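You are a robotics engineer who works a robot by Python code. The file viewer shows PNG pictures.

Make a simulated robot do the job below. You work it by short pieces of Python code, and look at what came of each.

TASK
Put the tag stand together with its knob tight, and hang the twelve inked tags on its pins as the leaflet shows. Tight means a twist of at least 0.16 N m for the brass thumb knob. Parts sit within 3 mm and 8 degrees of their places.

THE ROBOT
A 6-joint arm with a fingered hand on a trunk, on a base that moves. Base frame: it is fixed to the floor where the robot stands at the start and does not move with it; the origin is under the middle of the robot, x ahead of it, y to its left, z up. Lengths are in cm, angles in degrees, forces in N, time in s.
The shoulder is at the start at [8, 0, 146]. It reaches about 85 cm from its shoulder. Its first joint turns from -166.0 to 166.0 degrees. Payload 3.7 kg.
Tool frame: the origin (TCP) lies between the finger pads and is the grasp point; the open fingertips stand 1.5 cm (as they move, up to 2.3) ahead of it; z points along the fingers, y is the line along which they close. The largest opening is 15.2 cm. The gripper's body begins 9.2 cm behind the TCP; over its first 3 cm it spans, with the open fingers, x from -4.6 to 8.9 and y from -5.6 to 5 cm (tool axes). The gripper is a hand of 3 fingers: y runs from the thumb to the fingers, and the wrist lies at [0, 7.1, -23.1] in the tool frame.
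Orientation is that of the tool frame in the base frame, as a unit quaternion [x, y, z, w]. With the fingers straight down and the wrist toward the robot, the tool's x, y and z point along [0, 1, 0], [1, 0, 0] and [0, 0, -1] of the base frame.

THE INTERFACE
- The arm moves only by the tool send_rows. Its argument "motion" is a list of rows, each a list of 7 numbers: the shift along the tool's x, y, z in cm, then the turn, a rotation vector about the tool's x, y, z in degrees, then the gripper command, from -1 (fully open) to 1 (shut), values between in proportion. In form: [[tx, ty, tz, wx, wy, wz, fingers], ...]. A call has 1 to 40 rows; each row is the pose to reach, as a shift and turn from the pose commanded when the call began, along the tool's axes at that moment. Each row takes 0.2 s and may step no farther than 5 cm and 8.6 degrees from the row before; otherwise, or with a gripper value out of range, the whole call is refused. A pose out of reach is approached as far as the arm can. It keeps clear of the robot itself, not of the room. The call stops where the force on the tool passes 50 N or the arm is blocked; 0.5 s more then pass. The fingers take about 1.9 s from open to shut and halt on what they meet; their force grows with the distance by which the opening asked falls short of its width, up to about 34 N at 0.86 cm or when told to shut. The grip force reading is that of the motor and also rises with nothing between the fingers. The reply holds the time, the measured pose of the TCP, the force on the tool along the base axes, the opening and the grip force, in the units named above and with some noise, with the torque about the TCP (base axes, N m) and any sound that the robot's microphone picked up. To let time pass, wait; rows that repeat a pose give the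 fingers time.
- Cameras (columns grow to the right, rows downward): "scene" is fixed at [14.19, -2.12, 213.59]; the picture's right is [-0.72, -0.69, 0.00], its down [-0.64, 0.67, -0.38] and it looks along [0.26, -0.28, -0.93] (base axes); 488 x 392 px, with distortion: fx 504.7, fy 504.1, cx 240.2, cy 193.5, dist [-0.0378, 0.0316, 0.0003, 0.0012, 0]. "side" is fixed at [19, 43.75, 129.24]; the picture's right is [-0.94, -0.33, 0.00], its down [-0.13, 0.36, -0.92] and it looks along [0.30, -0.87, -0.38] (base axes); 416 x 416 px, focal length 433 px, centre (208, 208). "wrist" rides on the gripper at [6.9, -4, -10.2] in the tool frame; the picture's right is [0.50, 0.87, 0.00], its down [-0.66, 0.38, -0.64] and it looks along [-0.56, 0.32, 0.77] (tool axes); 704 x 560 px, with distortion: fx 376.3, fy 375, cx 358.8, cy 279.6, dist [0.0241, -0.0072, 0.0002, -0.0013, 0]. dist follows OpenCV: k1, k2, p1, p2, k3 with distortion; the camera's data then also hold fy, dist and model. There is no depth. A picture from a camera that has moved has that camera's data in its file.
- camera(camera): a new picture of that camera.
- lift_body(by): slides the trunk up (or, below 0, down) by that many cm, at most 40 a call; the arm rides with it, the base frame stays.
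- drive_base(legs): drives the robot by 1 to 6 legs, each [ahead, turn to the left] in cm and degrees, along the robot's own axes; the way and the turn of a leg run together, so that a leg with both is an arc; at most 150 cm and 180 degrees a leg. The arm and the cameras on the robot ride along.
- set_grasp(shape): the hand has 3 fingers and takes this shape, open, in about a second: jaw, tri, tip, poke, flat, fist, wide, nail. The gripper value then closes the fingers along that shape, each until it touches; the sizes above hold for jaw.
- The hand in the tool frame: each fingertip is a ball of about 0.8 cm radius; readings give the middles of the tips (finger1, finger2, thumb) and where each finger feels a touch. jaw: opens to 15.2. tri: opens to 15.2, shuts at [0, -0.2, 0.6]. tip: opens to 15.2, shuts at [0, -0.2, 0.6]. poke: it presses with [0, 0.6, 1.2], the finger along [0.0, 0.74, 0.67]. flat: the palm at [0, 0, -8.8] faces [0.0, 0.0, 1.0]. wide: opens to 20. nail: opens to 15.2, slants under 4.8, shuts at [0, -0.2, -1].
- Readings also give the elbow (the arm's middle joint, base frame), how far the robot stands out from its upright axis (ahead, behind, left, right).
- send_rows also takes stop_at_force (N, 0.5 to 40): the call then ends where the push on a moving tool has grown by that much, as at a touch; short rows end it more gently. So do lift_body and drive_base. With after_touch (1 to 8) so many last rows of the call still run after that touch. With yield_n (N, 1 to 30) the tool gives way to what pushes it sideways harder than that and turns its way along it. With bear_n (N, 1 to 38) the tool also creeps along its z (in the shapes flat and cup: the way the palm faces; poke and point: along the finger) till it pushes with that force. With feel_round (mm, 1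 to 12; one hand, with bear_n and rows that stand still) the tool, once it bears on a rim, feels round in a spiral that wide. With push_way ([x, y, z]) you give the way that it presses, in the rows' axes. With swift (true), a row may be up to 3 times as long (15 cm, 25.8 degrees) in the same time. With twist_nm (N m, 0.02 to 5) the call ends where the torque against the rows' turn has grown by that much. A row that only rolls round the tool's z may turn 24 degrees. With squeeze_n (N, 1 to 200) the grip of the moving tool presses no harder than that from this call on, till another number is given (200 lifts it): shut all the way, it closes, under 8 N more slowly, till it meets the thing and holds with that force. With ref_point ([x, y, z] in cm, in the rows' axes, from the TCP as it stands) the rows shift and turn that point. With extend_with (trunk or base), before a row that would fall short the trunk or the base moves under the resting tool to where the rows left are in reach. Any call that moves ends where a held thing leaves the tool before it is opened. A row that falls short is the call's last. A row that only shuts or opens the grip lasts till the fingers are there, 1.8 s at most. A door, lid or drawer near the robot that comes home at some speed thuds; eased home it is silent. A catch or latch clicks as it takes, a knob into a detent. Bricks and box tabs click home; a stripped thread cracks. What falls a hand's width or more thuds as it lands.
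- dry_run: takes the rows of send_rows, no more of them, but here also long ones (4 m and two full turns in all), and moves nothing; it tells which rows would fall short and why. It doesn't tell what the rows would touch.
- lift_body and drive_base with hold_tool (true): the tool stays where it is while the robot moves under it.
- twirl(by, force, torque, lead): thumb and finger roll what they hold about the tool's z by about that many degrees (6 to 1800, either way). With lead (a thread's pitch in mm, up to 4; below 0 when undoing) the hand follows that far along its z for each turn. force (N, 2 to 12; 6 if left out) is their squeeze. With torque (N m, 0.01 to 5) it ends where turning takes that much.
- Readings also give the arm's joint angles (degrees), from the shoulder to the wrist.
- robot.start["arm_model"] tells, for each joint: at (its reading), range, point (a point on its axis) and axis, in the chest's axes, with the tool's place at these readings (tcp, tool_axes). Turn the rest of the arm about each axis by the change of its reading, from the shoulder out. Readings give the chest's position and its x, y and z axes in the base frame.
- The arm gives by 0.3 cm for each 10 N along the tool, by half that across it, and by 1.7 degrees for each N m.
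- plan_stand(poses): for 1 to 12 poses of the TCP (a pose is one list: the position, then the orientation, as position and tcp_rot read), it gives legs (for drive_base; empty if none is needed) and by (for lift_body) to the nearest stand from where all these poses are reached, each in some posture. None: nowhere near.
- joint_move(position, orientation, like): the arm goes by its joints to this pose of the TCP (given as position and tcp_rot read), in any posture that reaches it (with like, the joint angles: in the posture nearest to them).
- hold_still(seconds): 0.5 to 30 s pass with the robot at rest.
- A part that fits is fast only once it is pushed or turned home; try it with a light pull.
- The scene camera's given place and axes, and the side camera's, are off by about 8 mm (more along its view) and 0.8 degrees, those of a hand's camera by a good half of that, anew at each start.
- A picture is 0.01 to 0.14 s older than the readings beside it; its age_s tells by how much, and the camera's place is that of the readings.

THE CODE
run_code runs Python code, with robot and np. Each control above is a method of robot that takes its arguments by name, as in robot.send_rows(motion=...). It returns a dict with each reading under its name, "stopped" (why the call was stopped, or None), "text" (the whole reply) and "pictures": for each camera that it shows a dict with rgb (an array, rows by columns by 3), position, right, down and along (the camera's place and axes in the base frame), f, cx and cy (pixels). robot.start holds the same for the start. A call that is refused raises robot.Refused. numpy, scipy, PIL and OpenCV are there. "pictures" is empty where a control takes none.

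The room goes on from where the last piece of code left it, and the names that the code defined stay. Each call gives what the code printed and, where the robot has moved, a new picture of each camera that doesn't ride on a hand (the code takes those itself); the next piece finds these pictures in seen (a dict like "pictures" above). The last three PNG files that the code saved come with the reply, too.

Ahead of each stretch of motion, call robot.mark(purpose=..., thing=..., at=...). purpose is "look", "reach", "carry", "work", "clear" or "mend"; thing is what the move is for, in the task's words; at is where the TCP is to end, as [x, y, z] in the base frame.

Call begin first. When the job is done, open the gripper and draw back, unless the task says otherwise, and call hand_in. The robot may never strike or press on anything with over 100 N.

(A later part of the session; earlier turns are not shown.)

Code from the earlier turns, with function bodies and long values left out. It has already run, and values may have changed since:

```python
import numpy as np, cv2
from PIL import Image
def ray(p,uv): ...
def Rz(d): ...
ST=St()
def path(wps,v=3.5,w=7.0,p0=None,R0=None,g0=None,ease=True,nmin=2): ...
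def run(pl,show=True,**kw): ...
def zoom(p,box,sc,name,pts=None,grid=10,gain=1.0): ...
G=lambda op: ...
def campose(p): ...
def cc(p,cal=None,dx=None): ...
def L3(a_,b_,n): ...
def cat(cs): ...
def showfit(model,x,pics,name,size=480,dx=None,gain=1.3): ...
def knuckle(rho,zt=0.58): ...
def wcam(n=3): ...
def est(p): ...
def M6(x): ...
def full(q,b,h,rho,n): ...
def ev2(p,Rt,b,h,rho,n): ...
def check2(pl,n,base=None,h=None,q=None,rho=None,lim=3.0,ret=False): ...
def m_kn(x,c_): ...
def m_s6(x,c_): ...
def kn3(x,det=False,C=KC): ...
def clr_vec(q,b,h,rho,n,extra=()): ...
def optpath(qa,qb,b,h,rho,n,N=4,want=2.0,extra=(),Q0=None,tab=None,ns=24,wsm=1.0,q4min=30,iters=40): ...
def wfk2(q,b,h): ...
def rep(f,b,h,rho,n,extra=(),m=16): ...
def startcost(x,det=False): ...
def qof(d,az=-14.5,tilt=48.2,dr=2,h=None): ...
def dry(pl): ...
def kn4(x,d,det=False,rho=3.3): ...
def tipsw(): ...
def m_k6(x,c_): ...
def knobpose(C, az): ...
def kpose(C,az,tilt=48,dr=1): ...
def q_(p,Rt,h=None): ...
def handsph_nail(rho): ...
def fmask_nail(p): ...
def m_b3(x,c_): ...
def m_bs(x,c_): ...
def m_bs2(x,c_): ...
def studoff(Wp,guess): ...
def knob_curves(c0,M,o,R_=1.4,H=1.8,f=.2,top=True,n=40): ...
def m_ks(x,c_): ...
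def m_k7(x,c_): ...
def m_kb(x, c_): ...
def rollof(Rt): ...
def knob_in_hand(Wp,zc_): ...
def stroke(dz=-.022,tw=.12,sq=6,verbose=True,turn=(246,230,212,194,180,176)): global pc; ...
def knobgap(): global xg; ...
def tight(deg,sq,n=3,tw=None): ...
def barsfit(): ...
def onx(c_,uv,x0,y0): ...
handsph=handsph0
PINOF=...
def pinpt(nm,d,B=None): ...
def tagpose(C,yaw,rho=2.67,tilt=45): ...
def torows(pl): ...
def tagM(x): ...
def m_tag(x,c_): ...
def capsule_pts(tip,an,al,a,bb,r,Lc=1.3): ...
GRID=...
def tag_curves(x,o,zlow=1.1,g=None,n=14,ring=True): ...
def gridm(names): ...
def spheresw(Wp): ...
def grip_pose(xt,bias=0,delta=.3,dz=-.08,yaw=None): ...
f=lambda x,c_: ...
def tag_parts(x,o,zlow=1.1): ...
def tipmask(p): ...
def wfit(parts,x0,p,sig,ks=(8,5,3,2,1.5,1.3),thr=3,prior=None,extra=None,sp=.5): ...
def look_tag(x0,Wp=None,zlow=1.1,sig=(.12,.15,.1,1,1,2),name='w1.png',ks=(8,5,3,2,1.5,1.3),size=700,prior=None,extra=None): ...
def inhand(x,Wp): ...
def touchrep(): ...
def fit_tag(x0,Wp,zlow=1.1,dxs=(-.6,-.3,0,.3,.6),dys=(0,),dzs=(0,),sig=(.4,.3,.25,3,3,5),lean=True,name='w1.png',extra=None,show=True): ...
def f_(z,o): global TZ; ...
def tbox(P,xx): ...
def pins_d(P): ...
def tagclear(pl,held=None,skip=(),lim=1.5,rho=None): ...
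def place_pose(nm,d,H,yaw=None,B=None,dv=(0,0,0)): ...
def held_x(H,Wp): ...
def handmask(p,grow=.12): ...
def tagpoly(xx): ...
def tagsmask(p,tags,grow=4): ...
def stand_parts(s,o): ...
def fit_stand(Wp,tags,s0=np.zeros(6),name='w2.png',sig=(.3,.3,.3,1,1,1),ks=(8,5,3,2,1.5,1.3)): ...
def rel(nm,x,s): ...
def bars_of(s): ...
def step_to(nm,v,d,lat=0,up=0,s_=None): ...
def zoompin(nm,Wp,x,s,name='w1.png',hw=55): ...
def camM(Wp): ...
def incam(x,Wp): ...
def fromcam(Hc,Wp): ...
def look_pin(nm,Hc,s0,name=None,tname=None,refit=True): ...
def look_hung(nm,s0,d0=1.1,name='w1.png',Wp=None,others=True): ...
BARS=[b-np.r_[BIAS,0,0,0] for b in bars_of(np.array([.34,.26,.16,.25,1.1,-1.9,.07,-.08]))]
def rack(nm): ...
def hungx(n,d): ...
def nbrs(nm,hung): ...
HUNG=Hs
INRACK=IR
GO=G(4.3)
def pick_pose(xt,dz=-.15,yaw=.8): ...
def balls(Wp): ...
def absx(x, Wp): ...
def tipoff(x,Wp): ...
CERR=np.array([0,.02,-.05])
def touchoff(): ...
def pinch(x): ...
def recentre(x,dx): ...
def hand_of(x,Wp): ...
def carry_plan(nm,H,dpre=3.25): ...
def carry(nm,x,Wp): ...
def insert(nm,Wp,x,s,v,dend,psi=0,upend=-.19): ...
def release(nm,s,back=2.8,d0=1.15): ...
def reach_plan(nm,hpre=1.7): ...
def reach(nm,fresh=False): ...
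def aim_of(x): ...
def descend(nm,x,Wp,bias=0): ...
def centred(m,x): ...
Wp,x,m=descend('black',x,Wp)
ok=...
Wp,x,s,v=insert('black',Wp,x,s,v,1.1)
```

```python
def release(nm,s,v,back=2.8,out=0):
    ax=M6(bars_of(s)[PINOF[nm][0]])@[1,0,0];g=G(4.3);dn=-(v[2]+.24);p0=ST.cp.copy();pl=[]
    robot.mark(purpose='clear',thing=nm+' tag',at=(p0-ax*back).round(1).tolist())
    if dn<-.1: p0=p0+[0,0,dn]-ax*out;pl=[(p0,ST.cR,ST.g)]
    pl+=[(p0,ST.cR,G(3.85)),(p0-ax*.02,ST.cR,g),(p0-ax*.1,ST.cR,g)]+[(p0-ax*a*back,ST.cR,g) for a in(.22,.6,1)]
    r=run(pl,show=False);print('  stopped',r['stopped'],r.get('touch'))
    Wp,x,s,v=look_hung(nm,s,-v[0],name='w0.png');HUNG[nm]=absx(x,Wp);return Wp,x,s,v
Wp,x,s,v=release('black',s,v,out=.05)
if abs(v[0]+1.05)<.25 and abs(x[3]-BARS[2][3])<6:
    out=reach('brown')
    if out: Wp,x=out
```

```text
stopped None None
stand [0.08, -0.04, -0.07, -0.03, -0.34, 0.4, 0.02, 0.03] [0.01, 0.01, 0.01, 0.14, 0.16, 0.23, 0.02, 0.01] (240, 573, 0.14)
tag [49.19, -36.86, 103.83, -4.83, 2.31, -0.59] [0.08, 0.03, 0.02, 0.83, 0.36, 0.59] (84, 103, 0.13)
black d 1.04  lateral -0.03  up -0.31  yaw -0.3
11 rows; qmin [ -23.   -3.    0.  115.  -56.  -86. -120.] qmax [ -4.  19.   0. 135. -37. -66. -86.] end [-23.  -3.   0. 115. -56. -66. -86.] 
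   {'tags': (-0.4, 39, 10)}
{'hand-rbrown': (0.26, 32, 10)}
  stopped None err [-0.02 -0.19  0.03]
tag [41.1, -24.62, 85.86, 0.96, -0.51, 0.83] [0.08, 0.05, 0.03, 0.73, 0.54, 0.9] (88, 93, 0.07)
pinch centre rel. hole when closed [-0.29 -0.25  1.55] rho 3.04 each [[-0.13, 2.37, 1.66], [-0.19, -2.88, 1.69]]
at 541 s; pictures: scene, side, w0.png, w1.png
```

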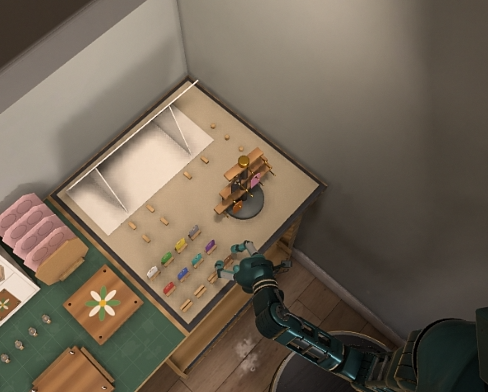

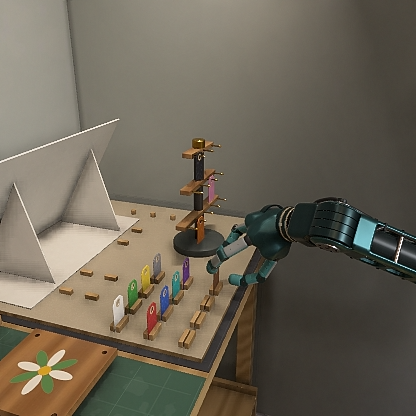

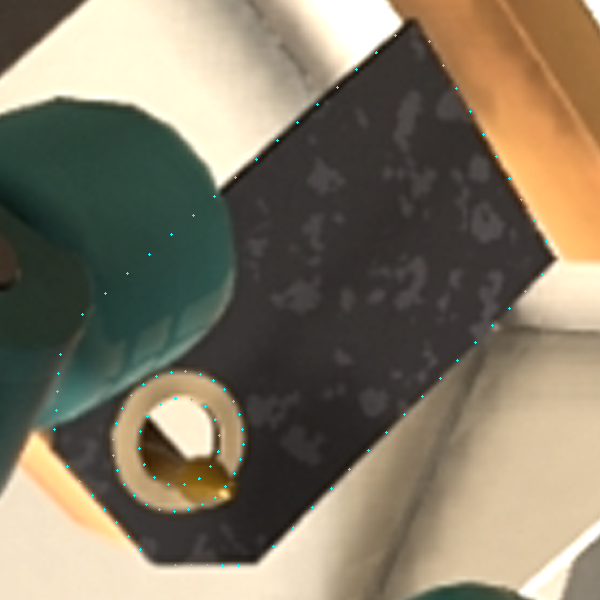

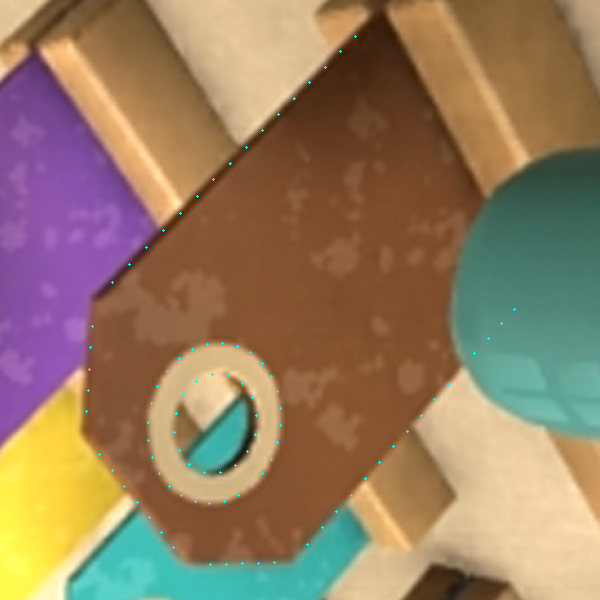

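```python
def psi_of(nm):
    nb=nbrs(nm,HUNG);return 11.*sum(b for a,b in nb)
def carry_plan(nm,H,dpre=3.25):
    p0=ST.cp.copy();R0=ST.cR;up=[(p0+[0,0,z],R0,ST.g) for z in(.25,.75,1.5)];p1=up[-1][0];B=BARS[PINOF[nm][0]]
    P1,R1=place_pose(nm,dpre,H,yaw=B[3]+psi_of(nm));P1=P1-CERR;P2=P1-M6(B)@[2.3,0,0]
    zc=92.6-(R0@H[0])[2]
    B_=np.array([p0[0]-.3,p0[1]-.2,zc]);C=P2+[-1.5,2.8,0];wps=[(B_,R0)]
    if P2[2]<zc+1:
        C[2]=P2[2]+.8;ym=-27.5
        if p0[1]>ym+2 and C[1]<ym-2: wps.append((np.array([min(p0[0],(p0[0]+C[0])/2),ym,zc+.3]),None))
    wps+=[(C,R1),(P2,R1),(P1,R1)]
    pl=path(wps,v=2.6,p0=p1,R0=R0)
    if np.linalg.norm(pl[0][0]-p1)<.7: pl=pl[1:]
    return up+pl
x=fit_tag(INRACK['brown'],Wp,zlow=1.3,dxs=(0,),sig=(.2,.2,.15,.4,.3,.4),name=None)
Wp,x,m=descend('brown',x,Wp);ok=False
if centred(m,x): Wp,x,ok=pinch(x)
if ok:
    out=carry('brown',x,Wp)
    if out: Wp,x,s,v=out
```

```text
tag [41.05, -24.65, 85.88, 0.8, -0.09, -0.02] [0.07, 0.04, 0.03, 0.37, 0.27, 0.36] (88, 93, 0.08)
  stopped None err [-0.03  0.1  -0.  ] F [-1.1, 0.4, -0.1] None
tag [41.1, -24.7, 85.83, 1.1, -0.8, 0.96] [0.08, 0.04, 0.02, 0.76, 0.6, 0.89] (89, 93, 0.07)
pinch centre rel. hole when closed [-0.23  0.1  -0.05] rho 3.04 each [[-0.07, 2.72, 0.08], [-0.14, -2.53, 0.08]]
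at 542 s; pictures: scene, side, w1.png
```

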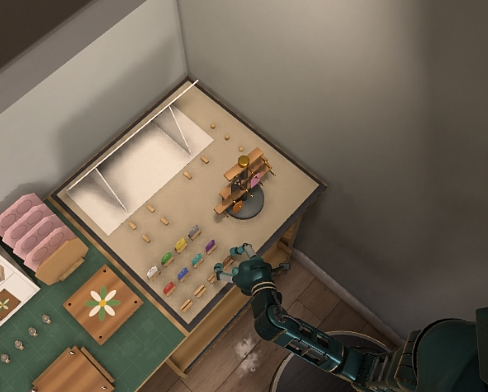

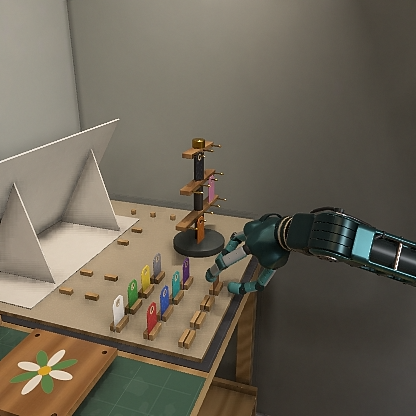

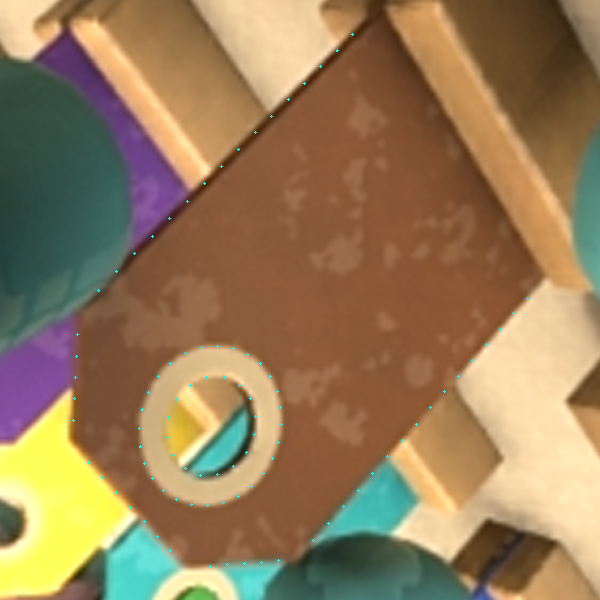

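```python
x=fit_tag(INRACK['brown'],Wp,zlow=1.3,dxs=(0,),sig=(.2,.2,.15,.4,.3,.4),name=None);m=tipoff(x,Wp)
if centred(m,x): Wp,x,ok=pinch(x)
if ok:
    out=carry('brown',x,Wp)
    if out: Wp,x,s,v=out
```

```text
tag [41.05, -24.73, 85.84, 0.79, -0.11, -0.05] [0.06, 0.04, 0.02, 0.37, 0.25, 0.34] (88, 93, 0.09)
pinch centre rel. hole when closed [-0.17  0.13 -0.06] rho 3.04 each [[-0.03, 2.75, 0.03], [-0.07, -2.5, 0.1]]
touch-tip (world) [(1, [0.04, -0.6, -0.04]), (2, [0.04, 0.59, 0.12])] rho [2.42 2.63 2.54] F 2.7
tag [40.99, -24.67, 85.85, 0.9, -0.76, -0.83] [0.09, 0.05, 0.03, 0.95, 0.66, 1.0] (79, 93, 0.09)
pinch centre rel. hole when closed [-0.12  0.02 -0.07] rho 2.59 each [[-0.13, 2.25, 0.02], [-0.18, -2.21, -0.23]]
  grip ok True
18 rows; qmin [ -24.   -3.    0.  112.  -57.  -72. -146.] qmax [ 27.  17.   0. 131.   8. -57. -84.] end [  25.   17.    0.  112.    6.  -57. -145.] 
   {'tags': (-1.4, 39, 0), 'bars': (0.2, 39, 17)}
{'tag-pins': (0.54, 17, 15)}
  stopped None err [ 0.23 -0.22 -0.12]
touch-tip (world) [(1, [0.13, -0.59, -0.1]), (2, [-0.02, 0.65, 0.18])] rho [2.42 2.63 2.54] F 2.5
tag [46.67, -48.1, 96.78, 9.93, -0.56, -0.45] [0.06, 0.05, 0.02, 0.68, 0.54, 0.64] (82, 103, 0.08)
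  moved in hand [ 0.04  0.01 -0.04 -0.25 -0.06  0.33]
stand [-0.01, -0.04, -0.07, 0.03, -0.15, -0.2, -0.03, 0.02] [0.02, 0.01, 0.01, 0.08, 0.26, 0.44, 0.02, 0.01] (218, 573, 0.17)
brown d 3.02  lateral -0.19  up -0.10  yaw 10.8
at 548 s; pictures: scene, side, w2.png, w1.png
```

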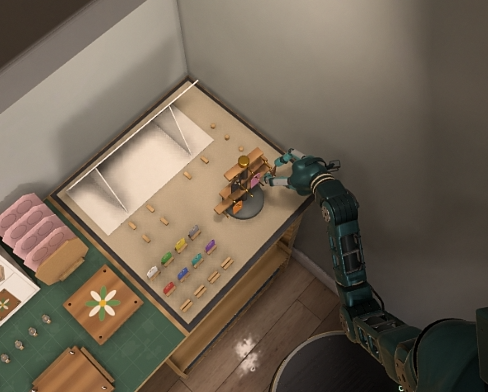

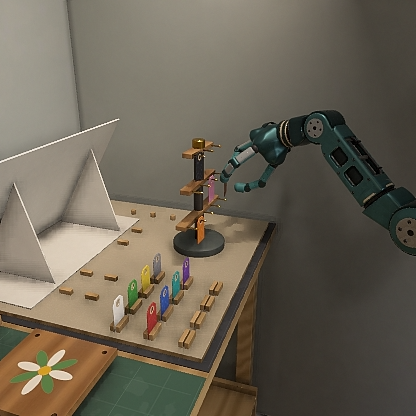

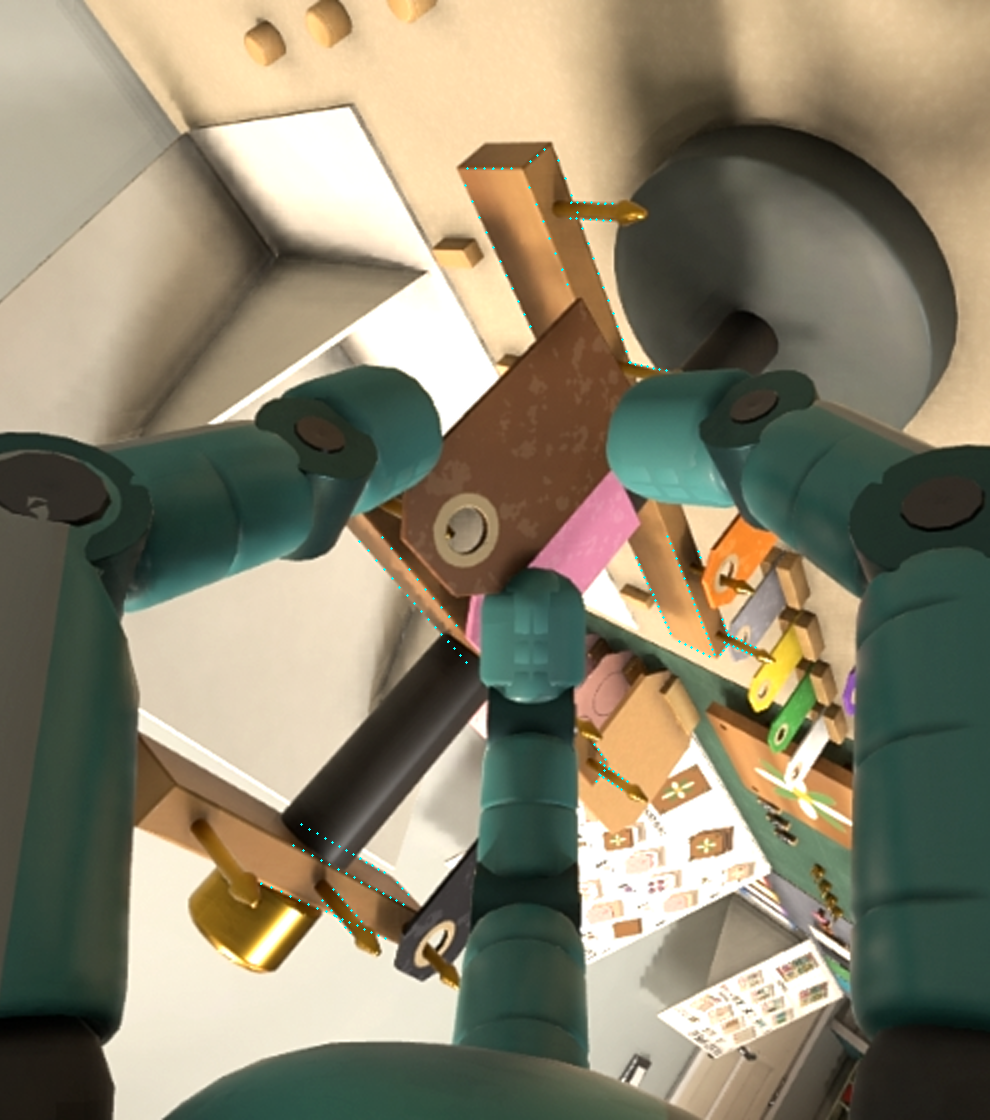

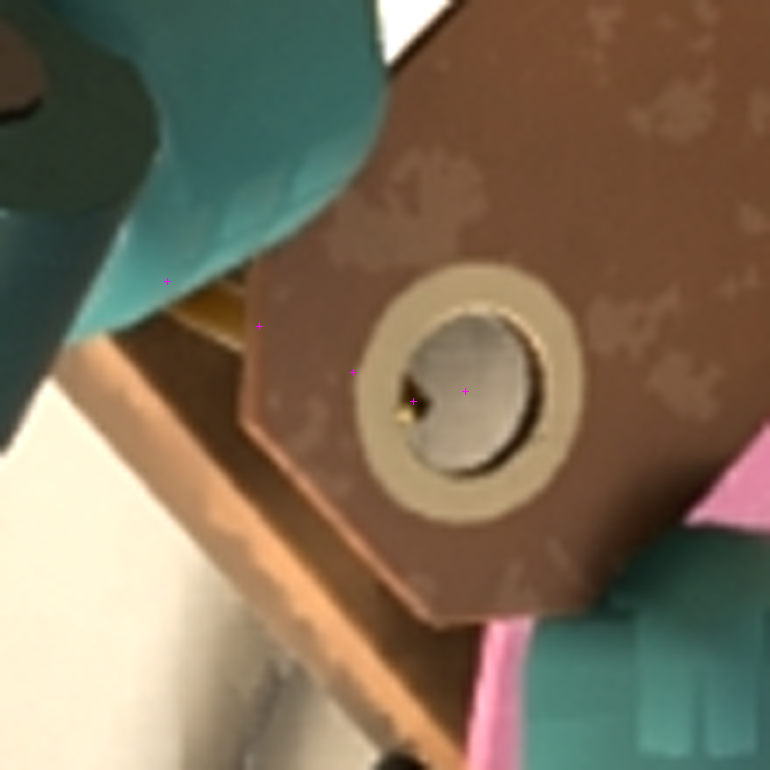

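```python
Wp,x,s,v=insert('brown',Wp,x,s,v,1.66);print(ST.r.get('touch'))
```

```text
stopped None err [0.18 0.01 0.12] F [0.1, -0.3, -0.2]
touch-tip (world) [(1, [0.15, -0.59, -0.11]), (2, [0.03, 0.63, 0.12])] rho [2.42 2.63 2.54] F 2.2
  tag moved in hand [-0.01, -0.0, 0.0, -0.07, 0.01, -0.12] (80, 103, 0.08)
stand [-0.05, 0.08, -0.05, 0.11, -0.15, -0.25, -0.02, 0.03] [0.03, 0.02, 0.01, 0.08, 0.23, 0.36, 0.02, 0.01] (239, 573, 0.25)
brown d 1.62  lateral -0.04  up -0.14  yaw 10.7
[None, [-1.98, 0.74, 0.65], [-0.41, -2.1, 0.68]]
at 549 s; pictures: scene, side, w1.png
```

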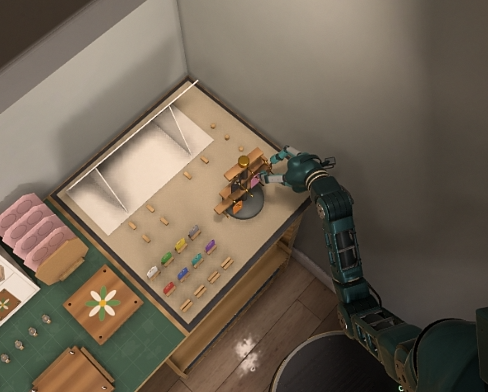

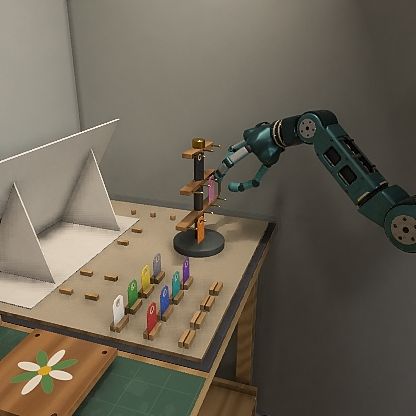

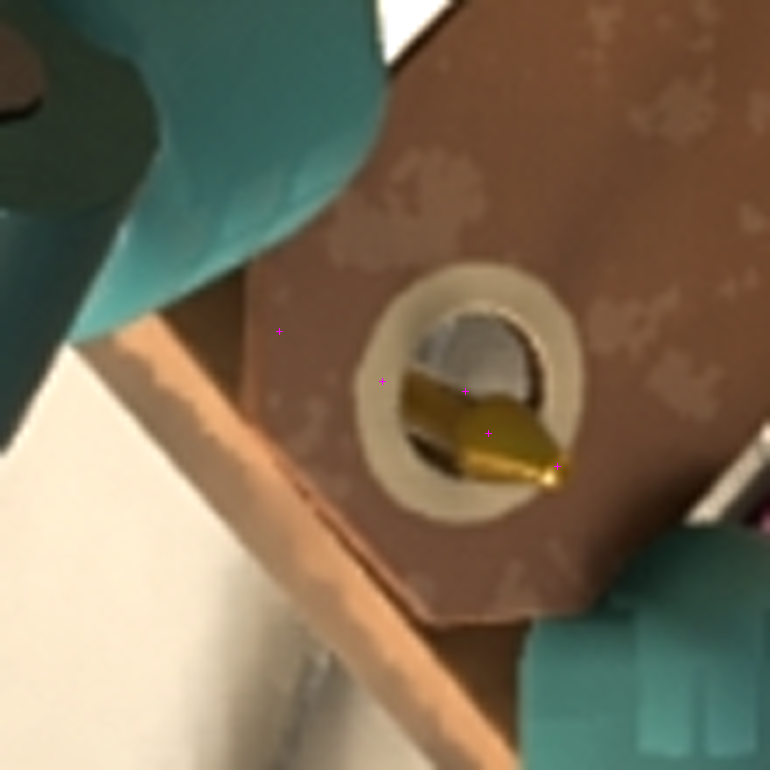

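```python
RP=1.6;GP=G(2*RP-1.6)
def push_pose(nm,depth,psi=0,rho=RP,B=None):
    B=BARS[PINOF[nm][0]] if B is None else B
    return tagpose(pinpt(nm,depth,B)+[0,0,-.36],B[3]+psi,rho=rho)
def release2(nm,s,v):
    B=BARS[PINOF[nm][0]];ax=M6(B)@[1,0,0];g=G(4.25);dn=-(v[2]+.24);p0=ST.cp.copy();pl=[];psi=np.degrees(np.arctan2(ST.cR[1,2],ST.cR[0,2]))-B[3]
    if dn<-.13: p0=p0+[0,0,dn];pl=[(p0,ST.cR,ST.g)]
    pl+=[(p0,ST.cR,G(3.8)),(p0-ax*.04,ST.cR,g),(p0-ax*.12,ST.cR,g),(p0-ax*.55,ST.cR,g)]
    for dep,a,rho in((2.75,.7,2.93),(3.2,.35,2.75),(3.3,.1,2.2),(3.3,0,RP)):
        P,Rt=push_pose(nm,dep,psi*a,rho);pl.append((P-CERR,Rt,G(2*rho-1.6)))
    robot.mark(purpose='clear',thing=nm+' tag',at=pl[-1][0].round(1).tolist())
    r=run(pl,show=False);print('  stopped',r['stopped'],r.get('touch'),'err',(ST.p-ST.cp).round(2),np.hypot(*np.array(r['fingertips'])[:,:2].T).round(2))
    Wp=wcam(3);s=fit_stand(Wp,list(HUNG.values())+[hungx(nm,1.6)],s,sig=(.15,.2,.2,.5,.5,.5,.05,.05),name=None);Bs=bars_of(s)[PINOF[nm][0]]
    print('  tips rel. pin root (depth, lateral, up)',((balls(Wp)[1:]-pinpt(nm,0,Bs))@M6(Bs)*[-1,1,1]).round(2).tolist())
    zoom(Wp,(180,110,470,370),3,'w1.png',grid=0);return Wp,s
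Wp,s=release2('brown',s,v)
def hung_fit(nm,Wp,s,d0,yaw0=0,name=None,dxs=(-.3,0,.3)):
    B=bars_of(s)[PINOF[nm][0]]
    def ex(x):
        v=M6(B).T@(x[:3]-pinpt(nm,0,B));return np.r_[v[1]/.06,(v[2]+.28)/.06]
    p=dict(Wp);p['tmask']=handmask(Wp,0)|tagsmask(Wp,[xx for k,xx in HUNG.items() if k!=nm and np.linalg.norm(xx[:3]-Wp['position'])<np.linalg.norm(pinpt(nm,d0)-Wp['position'])],2)
    x=fit_tag(np.r_[pinpt(nm,d0,B)+[0,0,-.28],B[3]+yaw0,0,0],p,zlow=0,dxs=dxs,lean=False,sig=(.3,.2,.2,6,3,3),extra=ex,name=name);return x,rel(nm,x,s)
x,v=hung_fit('brown',Wp,s,1.6,10,name='w0.png')
```

```text
stopped None None err [ 0.06 -0.02  0.04] [1.92 1.86 1.79]
stand [0.0, 0.03, -0.05, 0.14, -0.21, -0.54, -0.0, 0.02] [0.03, 0.01, 0.01, 0.11, 0.28, 0.4, 0.02, 0.01] (225, 573, 0.18)
  tips rel. pin root (depth, lateral, up) [[3.17, 1.58, -0.3], [3.11, -1.58, -0.41]]
tag [48.18, -47.86, 96.65, 9.89, -0.16, -0.34] [0.08, 0.04, 0.02, 1.22, 0.44, 0.74] (50, 103, 0.09)
brown d 1.52  lateral -0.01  up -0.26  yaw 10.8
at 551 s; pictures: scene, side, w1.png, w0.png
```

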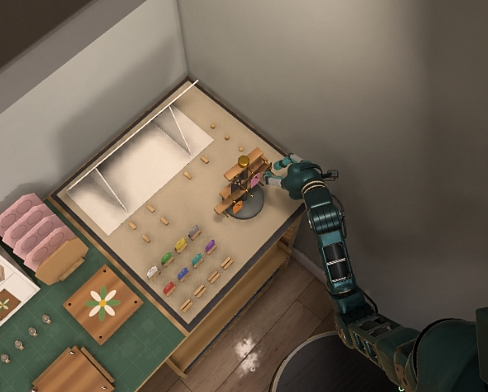

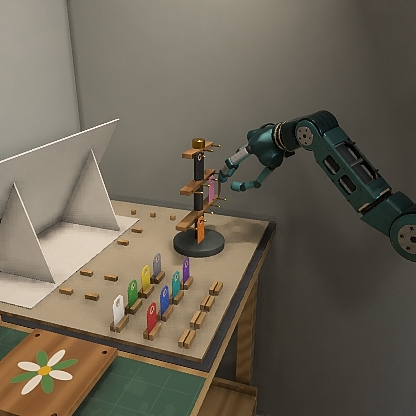

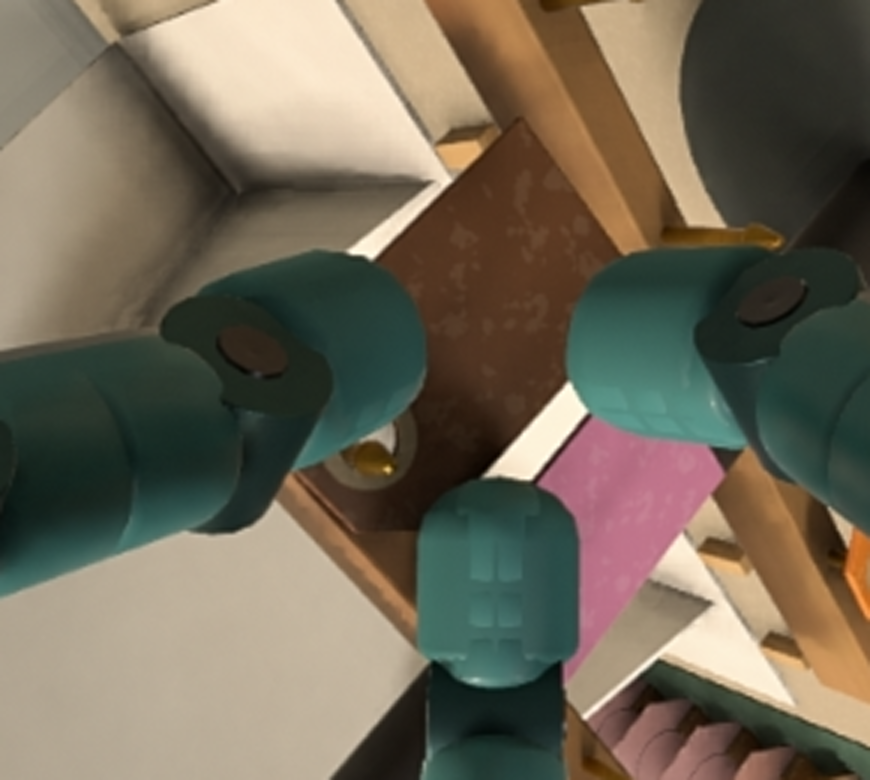

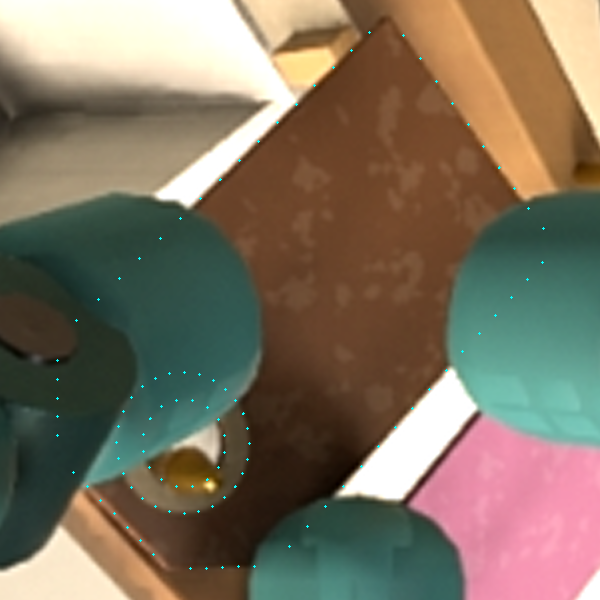

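```python
def tips_rel(nm,Wp,s):
    Bs=bars_of(s)[PINOF[nm][0]];t=((balls(Wp)[1:]-pinpt(nm,0,Bs))@M6(Bs)*[-1,1,1]);print('  tips rel. pin root (depth, lateral, up)',t.round(2).tolist());return t
def push(nm,Wp,s,dfin=.95):
    B=BARS[PINOF[nm][0]];M=M6(B);t=tips_rel(nm,Wp,s).mean(0);rho=np.hypot(*Wp['tips'][1:,:2].T).mean()
    err=est(Wp)[0]-ST.cp;cur=np.array([-t[0],t[1],t[2]])-np.array([.354,0,.354])*(rho-RP-.05)
    d=M@(np.array([-(dfin+.88),0,-.36])-cur)+.7*(err-CERR);p0=ST.cp.copy()
    robot.mark(purpose='work',thing=nm+' tag',at=(p0+d).round(1).tolist())
    r=run([(p0+d*[a,b,b],ST.cR,GP) for a,b in((.25,.7),(.5,1),(.7,1),(.87,1),(1,1))],show=False)
    print('  stopped',r['stopped'],r.get('touch'),'err',(ST.p-ST.cp).round(2),np.hypot(*np.array(r['fingertips'])[:,:2].T).round(2))
    Wp=wcam(3);s=fit_stand(Wp,list(HUNG.values())+[hungx(nm,1.)],s,sig=(.15,.2,.2,.5,.5,.5,.05,.05),name=None);tips_rel(nm,Wp,s)
    x,v=hung_fit(nm,Wp,s,1.,0,name='w0.png');print('  swing %.1f pitch %.1f'%(x[4],x[5]));return Wp,x,s,v
Wp,x,s,v=push('brown',Wp,s)
```

```text
tips rel. pin root (depth, lateral, up) [[3.17, 1.58, -0.3], [3.11, -1.58, -0.41]]
  stopped None None err [-0.05  0.01 -0.08] [1.58 1.63 1.71]
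stand [-0.09, 0.02, -0.06, 0.25, 0.3, -0.51, -0.01, 0.04] [0.03, 0.01, 0.01, 0.13, 0.26, 0.39, 0.02, 0.01] (200, 573, 0.18)
  tips rel. pin root (depth, lateral, up) [[1.84, 1.39, -0.3], [1.85, -1.46, -0.22]]
tag [48.8, -47.94, 96.65, -2.49, -3.94, 2.53] [0.08, 0.04, 0.02, 1.3, 0.83, 0.79] (45, 103, 0.22)
brown d 0.86  lateral -0.04  up -0.24  yaw -2.1
  swing -3.9 pitch 2.5
at 553 s; pictures: scene, side, w0.png
```

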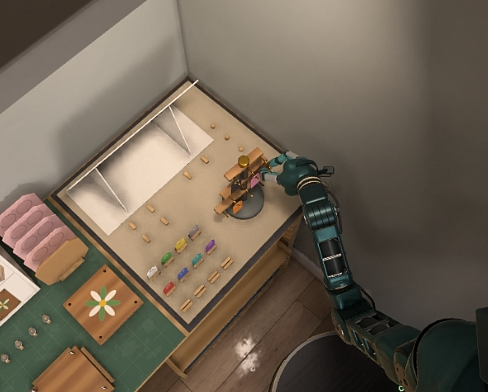

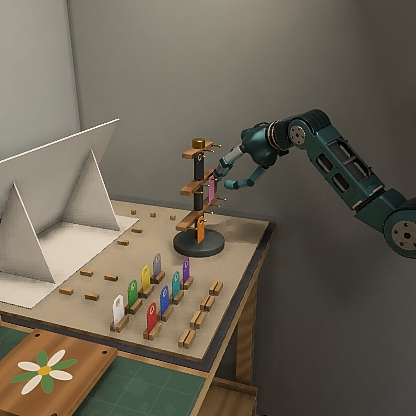

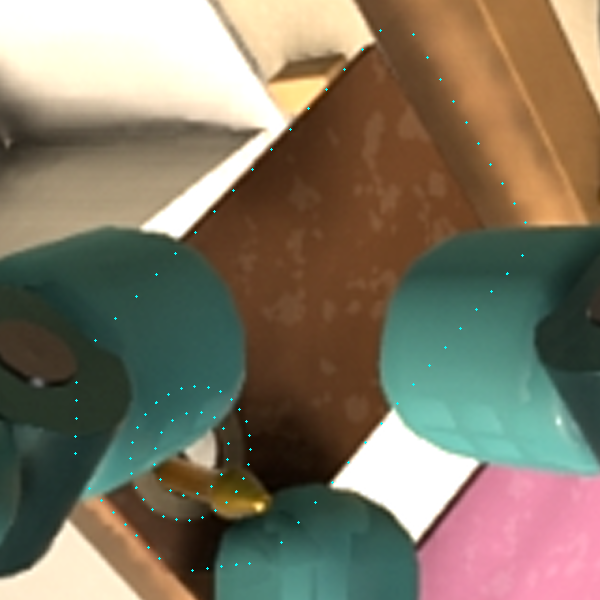

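```python
def backoff(nm,s,back=3.0):
    ax=M6(BARS[PINOF[nm][0]])@[1,0,0];p0=ST.cp.copy();robot.mark(purpose='clear',thing=nm+' tag',at=(p0-ax*back).round(1).tolist())
    r=run([(p0-ax*a*back,ST.cR,g) for a,g in((.1,GP),(.3,GP),(.65,(GP+GO)/2),(1,GO))],show=False)
    Wp=wcam(3);s=fit_stand(Wp,[xx for k,xx in HUNG.items() if k!=nm]+[hungx(nm,1.)],s,sig=(.15,.2,.2,.5,.5,.5,.05,.05),name=None)
    x,v=hung_fit(nm,Wp,s,1.,0,name='w0.png');HUNG[nm]=absx(x,Wp)
    for n,_ in nbrs(nm,HUNG): hung_fit(n,Wp,s,1.1,0)
    Image.fromarray(Wp['rgb']).save('w1.png');return Wp,x,s,v
Wp,x,s,v=backoff('brown',s)
```

```text
stand [-0.05, -0.07, -0.05, 0.13, 0.37, -0.64, -0.02, 0.04] [0.03, 0.01, 0.01, 0.1, 0.26, 0.45, 0.02, 0.01] (241, 573, 0.17)
tag [48.97, -48.0, 96.63, 1.62, 0.46, -0.38] [0.09, 0.04, 0.02, 1.6, 0.41, 0.73] (64, 103, 0.12)
brown d 0.74  lateral -0.01  up -0.27  yaw 1.9
tag [48.63, -43.58, 96.65, 0.73, -0.21, -0.02] [0.11, 0.05, 0.04, 1.37, 0.77, 1.23] (42, 103, 0.11)
pink d 1.11  lateral 0.01  up -0.26  yaw 1.1
at 554 s; pictures: scene, side, w0.png, w1.png
```

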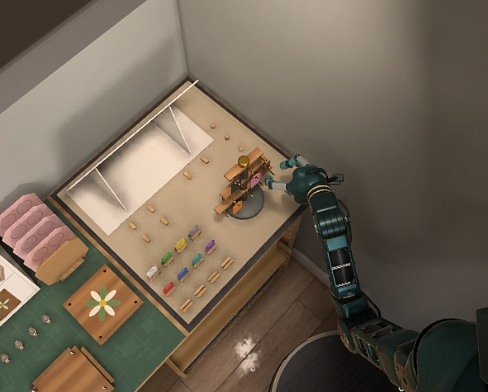

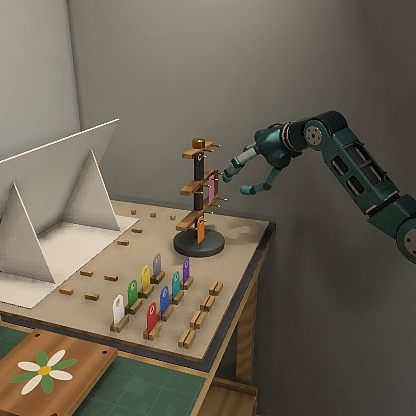

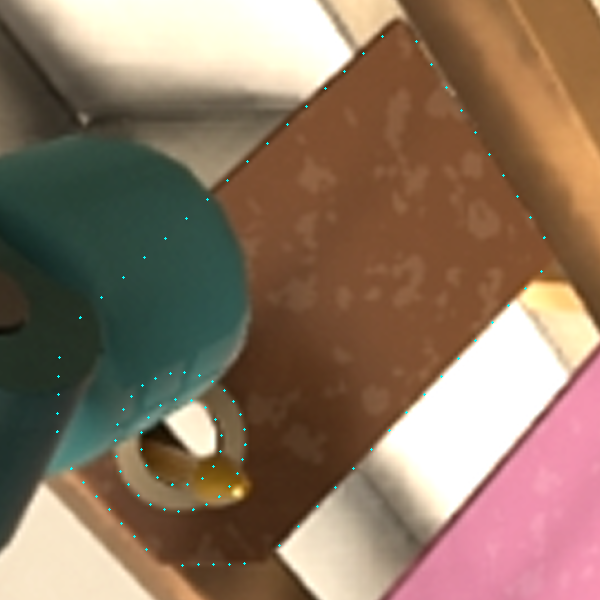

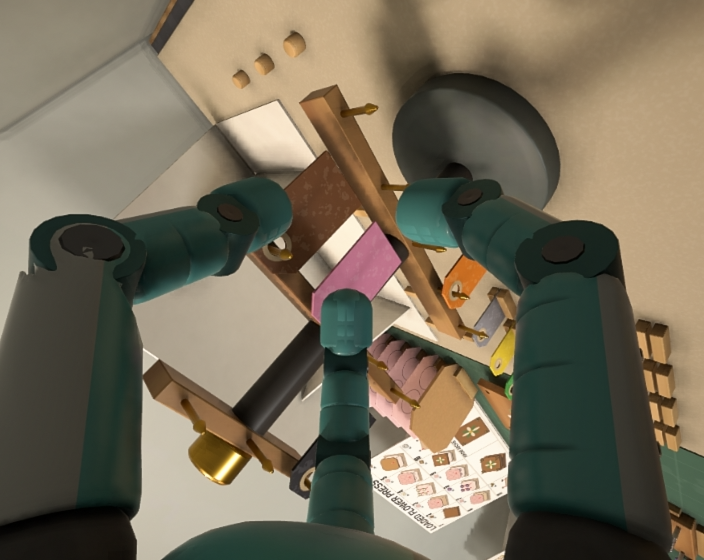

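```python
out=reach('red')
if out:
    Wp,x=out
    if abs(x[5])<1.5: x=fit_tag(INRACK['red'],Wp,zlow=1.3,dxs=(0,),sig=(.2,.2,.15,.4,.3,.4),name=None)
    print(x-INRACK['red'])
    Pg,Rg=pick_pose(x);print(check2([(Pg,Rg,GO)],3,lim=2));Image.fromarray(Wp['rgb']).save('w0.png')
```

```text
18 rows; qmin [ -43.    7.    0.   88.  -67.  -83. -129.] qmax [ 18.  20.   0. 123. -13. -61. -71.] end [-43.  18.   0.  88. -67. -79. -71.] 
   {'tags': (-3.0, 29, 17)}
{'hand-rred': (0.26, 32, 17), 'hand-rblue': (0.34, 32, 17)}
  stopped None err [ 0.07 -0.1   0.06]
tag [47.0, -8.96, 85.85, 1.4, -0.32, 1.11] [0.08, 0.05, 0.03, 0.74, 0.54, 0.94] (88, 93, 0.09)
pinch centre rel. hole when closed [-0.29 -0.05  1.58] rho 2.98 each [[-0.13, 2.54, 1.67], [-0.24, -2.64, 1.68]]
tag [46.91, -9.01, 85.89, 0.94, 0.02, 0.05] [0.07, 0.04, 0.03, 0.37, 0.27, 0.36] (87, 93, 0.12)
[-5.87627906e-02  4.79032769e-05 -1.25902135e-02  1.37874681e-01
  1.71105099e-02  4.83888876e-02]
1 rows; qmin [-43.  18.   0.  85. -68. -77. -68.] qmax [-43.  18.   0.  85. -68. -77. -68.] end [-43.  18.   0.  85. -68. -77. -68.] 
   {'table': (0.8, 30, 0), 'tags': (-3.0, 29, 0)}
True
at 558 s; pictures: scene, side, w1.png, w0.png
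```

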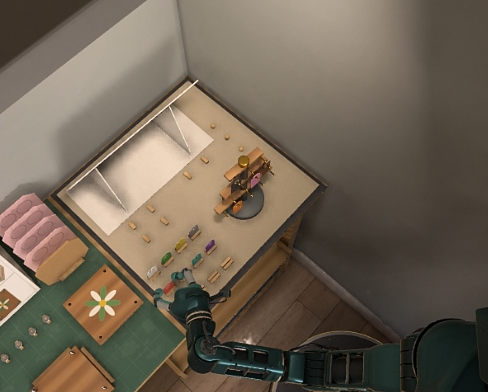

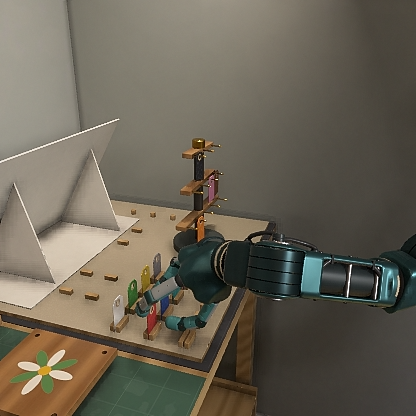

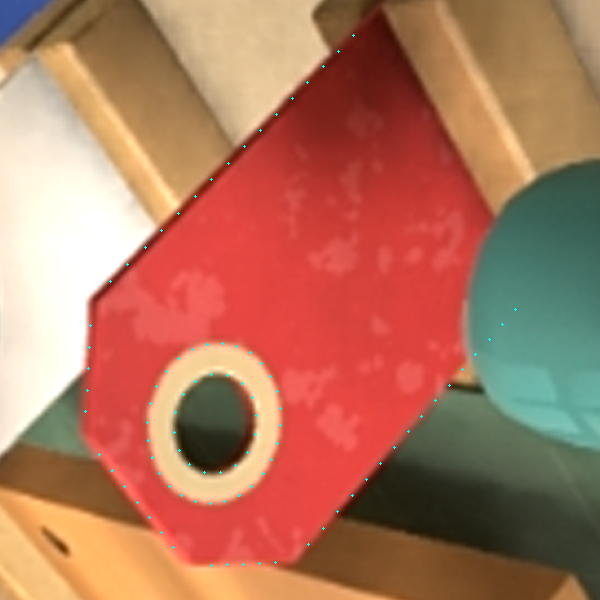

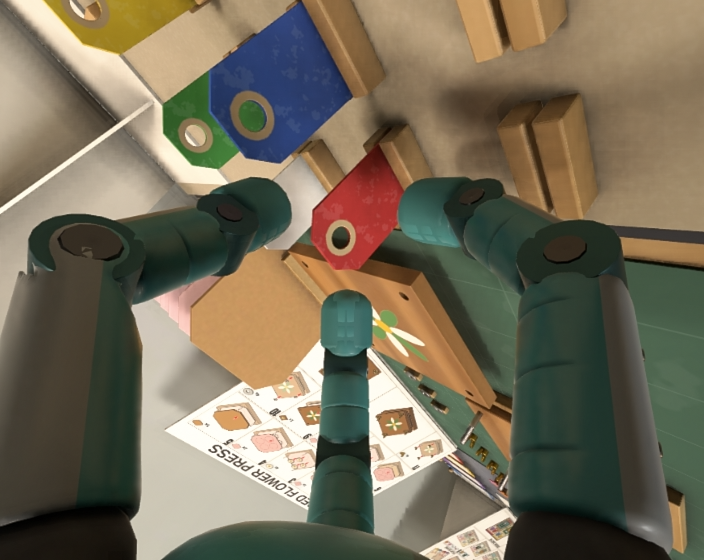

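```python
def blk_parts(z,o):
    cx,cy,hx,hy,zt,gap=z;M=Rz(.8);cs=[]
    f=lambda a,b,c:np.array([cx,cy,0])+M@[a,b,0]+[0,0,c]
    for a0,a1 in((-hx,-gap),(gap,hx)):
        cs+=[L3(f(a0,-hy+.2,zt),f(a0,hy-.2,zt),12),L3(f(a1,-hy+.2,zt),f(a1,hy-.2,zt),12),L3(f(a0+.1,hy,zt),f(a1-.1,hy,zt),4),L3(f(a0+.1,-hy,zt),f(a1-.1,-hy,zt),4),L3(f(a0+.1,-hy,81.05),f(a1-.1,-hy,81.05),4)]
    cs+=[L3(f(-hx,-hy+.2,81.05),f(-hx,hy-.2,81.05),12),L3(f(-hx,-hy,81.2),f(-hx,-hy,zt-.15),5),L3(f(-hx,hy,81.2),f(-hx,hy,zt-.15),5),L3(f(hx,-hy,81.2),f(hx,-hy,zt-.15),5)]
    P,T=cat(cs);return P,T,np.ones(len(P))
z=wfit(blk_parts,[40.77,-9.1,.75,2.,82.2,.12],Wp,(.3,.3,.3,.3,.3,.05),(14,10,8,5,3,2));print(z.round(2),wfit.q)
showfit(lambda z,c_:blk_parts(z,None)[:2],z,[Wp],'w0.png',600)
for tilt in (45,41,38,35):
    Pg,Rg=tagpose(x[:3]+[-.1,0,-.15],.8,rho=2.69,tilt=tilt);hp_,hr=handsph(2.98);P=Pg+hp_@Rg.T
    print(tilt,[(P[i].round(1).tolist(),hr[i]) for i in range(9,15)])
```

```text
[40.79 -9.04  0.92  1.67 82.12  0.11] (91, 99, 0.3)
45 [([37.6, -9.1, 85.8], np.float64(1.15)), ([38.2, -9.1, 84.2], np.float64(1.15)), ([39.6, -9.1, 83.8], np.float64(1.0)), ([41.0, -9.1, 83.4], np.float64(1.05)), ([42.4, -9.1, 83.1], np.float64(1.07)), ([43.7, -9.1, 82.7], np.float64(0.9))]
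41 [([37.7, -9.1, 86.5], np.float64(1.15)), ([38.2, -9.1, 84.8], np.float64(1.15)), ([39.5, -9.1, 84.3], np.float64(1.0)), ([40.8, -9.1, 83.9], np.float64(1.05)), ([42.2, -9.1, 83.4], np.float64(1.07)), ([43.5, -9.1, 82.9], np.float64(0.9))]
38 [([37.7, -9.1, 87.0], np.float64(1.15)), ([38.1, -9.1, 85.2], np.float64(1.15)), ([39.4, -9.1, 84.7], np.float64(1.0)), ([40.8, -9.1, 84.2], np.float64(1.05)), ([42.1, -9.1, 83.6], np.float64(1.07)), ([43.4, -9.1, 83.1], np.float64(0.9))]
35 [([37.8, -9.1, 87.4], np.float64(1.15)), ([38.1, -9.1, 85.7], np.float64(1.15)), ([39.4, -9.1, 85.1], np.float64(1.0)), ([40.7, -9.1, 84.5], np.float64(1.05)), ([42.0, -9.1, 83.9], np.float64(1.07)), ([43.3, -9.1, 83.3], np.float64(0.9))]
at 558 s; pictures: w0.png
```

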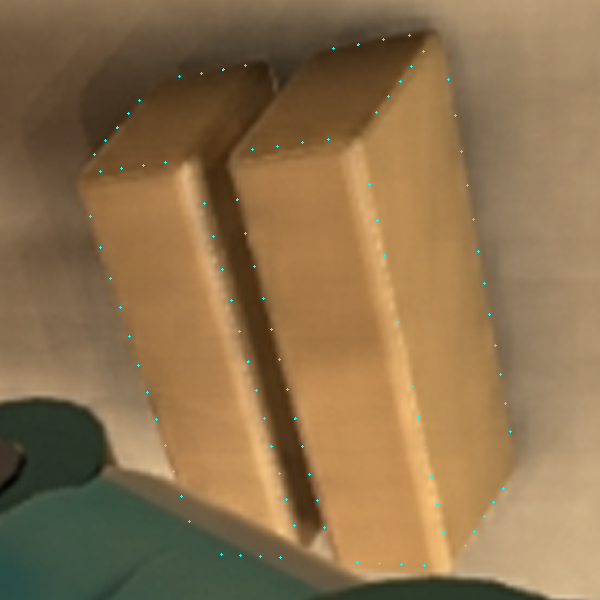

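```python
zoom(Wp,(380,150,640,310),4,'w0.png',gain=1.6)
c_=cc(Wp);cp_,Rc=campose(Wp);o=Rc.T@(c_['position']-cp_);print('cam in tool',o.round(2))
def infinger(u,an,off):
    d=Rc.T@np.ravel(ray(c_,np.array(u,float)));er=np.array([np.cos(np.radians(an)),np.sin(np.radians(an)),0]);et=np.array([-er[1],er[0],0]);et=et*np.sign(et@o)
    t=(off-et@o)/(et@d);X=o+t*d;return np.array([X@er,X[2]]).round(2)
for off in(.9,1.0,1.1): print(off,'f1',infinger((474,194),30,off),infinger((564,248),30,off+.15),'thumb',infinger((229,212),270,off),infinger((85,240),270,off+.15))
print(Wp['tips'])
```

```text
cam in tool [  7.16  -3.6  -10.48]
Traceback (most recent call last):
  File "code241", line 6, in <module>
    for off in(.9,1.0,1.1): print(off,'f1',infinger((474,194),30,off),infinger((564,248),30,off+.15),'thumb',infinger((229,212),270,off),infinger((85,240),270,off+.15))
                                           ~~~~~~~~^^^^^^^^^^^^^^^^^^
  File "code241", line 4, in infinger
    d=Rc.T@np.ravel(ray(c_,np.array(u,float)));er=np.array([np.cos(np.radians(an)),np.sin(np.radians(an)),0]);et=np.array([-er[1],er[0],0]);et=et*np.sign(et@o)
      ~~~~^~~~~~~~~~~~~~~~~~~~~~~~~~~~~~~~~~~~
ValueError: matmul: Input operand 1 has a mismatch in its core dimension 0, with gufunc signature (n?,k),(k,m?)->(n?,m?) (size 6 is different from 3)
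at 558 s; pictures: w0.png
```

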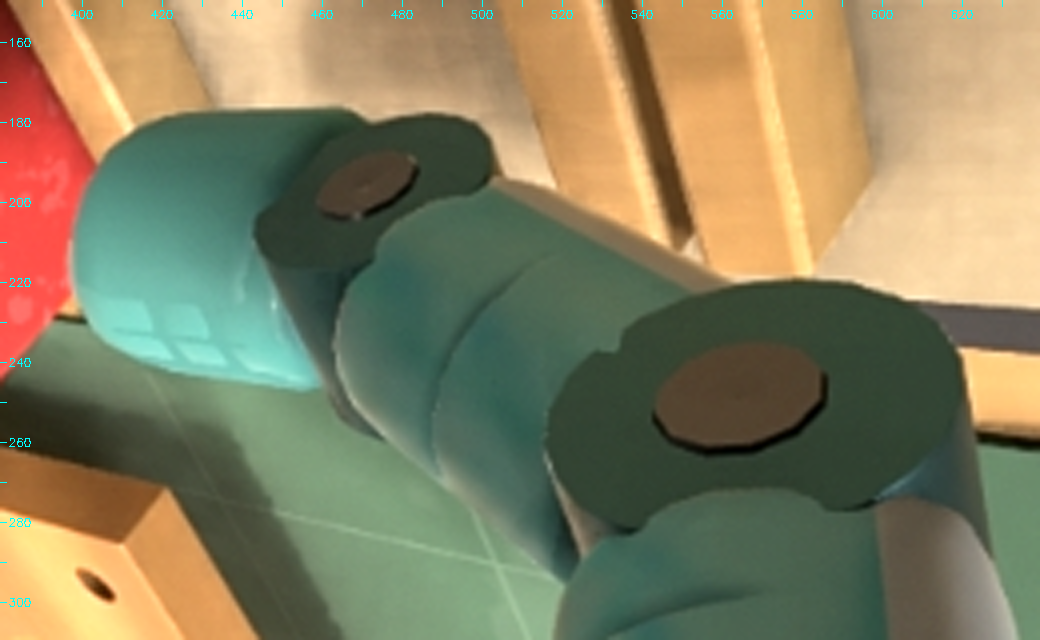

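```python
def infinger(u,an,off):
    d=Rc.T@np.ravel(ray(c_,np.array(u,float))[1]);er=np.array([np.cos(np.radians(an)),np.sin(np.radians(an)),0]);et=np.array([-er[1],er[0],0]);et=et*np.sign(et@o)
    t=(off-et@o)/(et@d);X=o+t*d;return np.array([X@er,X[2]]).round(2)
for off in(.9,1.0,1.1,1.2): print(off,'f1',infinger((471,196),30,off),infinger((564,249),30,off+.1),'thumb',infinger((229,212),270,off),infinger((85,240),270,off+.1))
print('distal joint rim',infinger((444,210),30,1.),infinger((502,186),30,1.),infinger((485,178),30,1.),infinger((460,216),30,1.))
print(Wp['tips'],knuckle(2.98))
```

```text
0.9 f1 [ 4.6  -1.06] [ 5.73 -4.46] thumb [ 4.03 -1.55] [ 6.02 -4.52]
1.0 f1 [ 4.6  -1.22] [ 5.7  -4.56] thumb [ 4.02 -1.7 ] [ 5.98 -4.61]
1.1 f1 [ 4.6  -1.39] [ 5.68 -4.67] thumb [ 4.01 -1.84] [ 5.94 -4.71]
1.2 f1 [ 4.59 -1.55] [ 5.66 -4.77] thumb [ 4.01 -1.98] [ 5.9  -4.81]
distal joint rim [ 3.81 -1.3 ] [ 5.38 -1.42] [ 5.13 -0.67] [ 4.15 -1.9 ]
[[ 2.62  1.48  0.63]
 [-2.59  1.56  0.6 ]
 [-0.01 -2.93  0.52]] [ 5.81424474 -4.36540764]
at 558 s; pictures: none, as the robot has not moved
```

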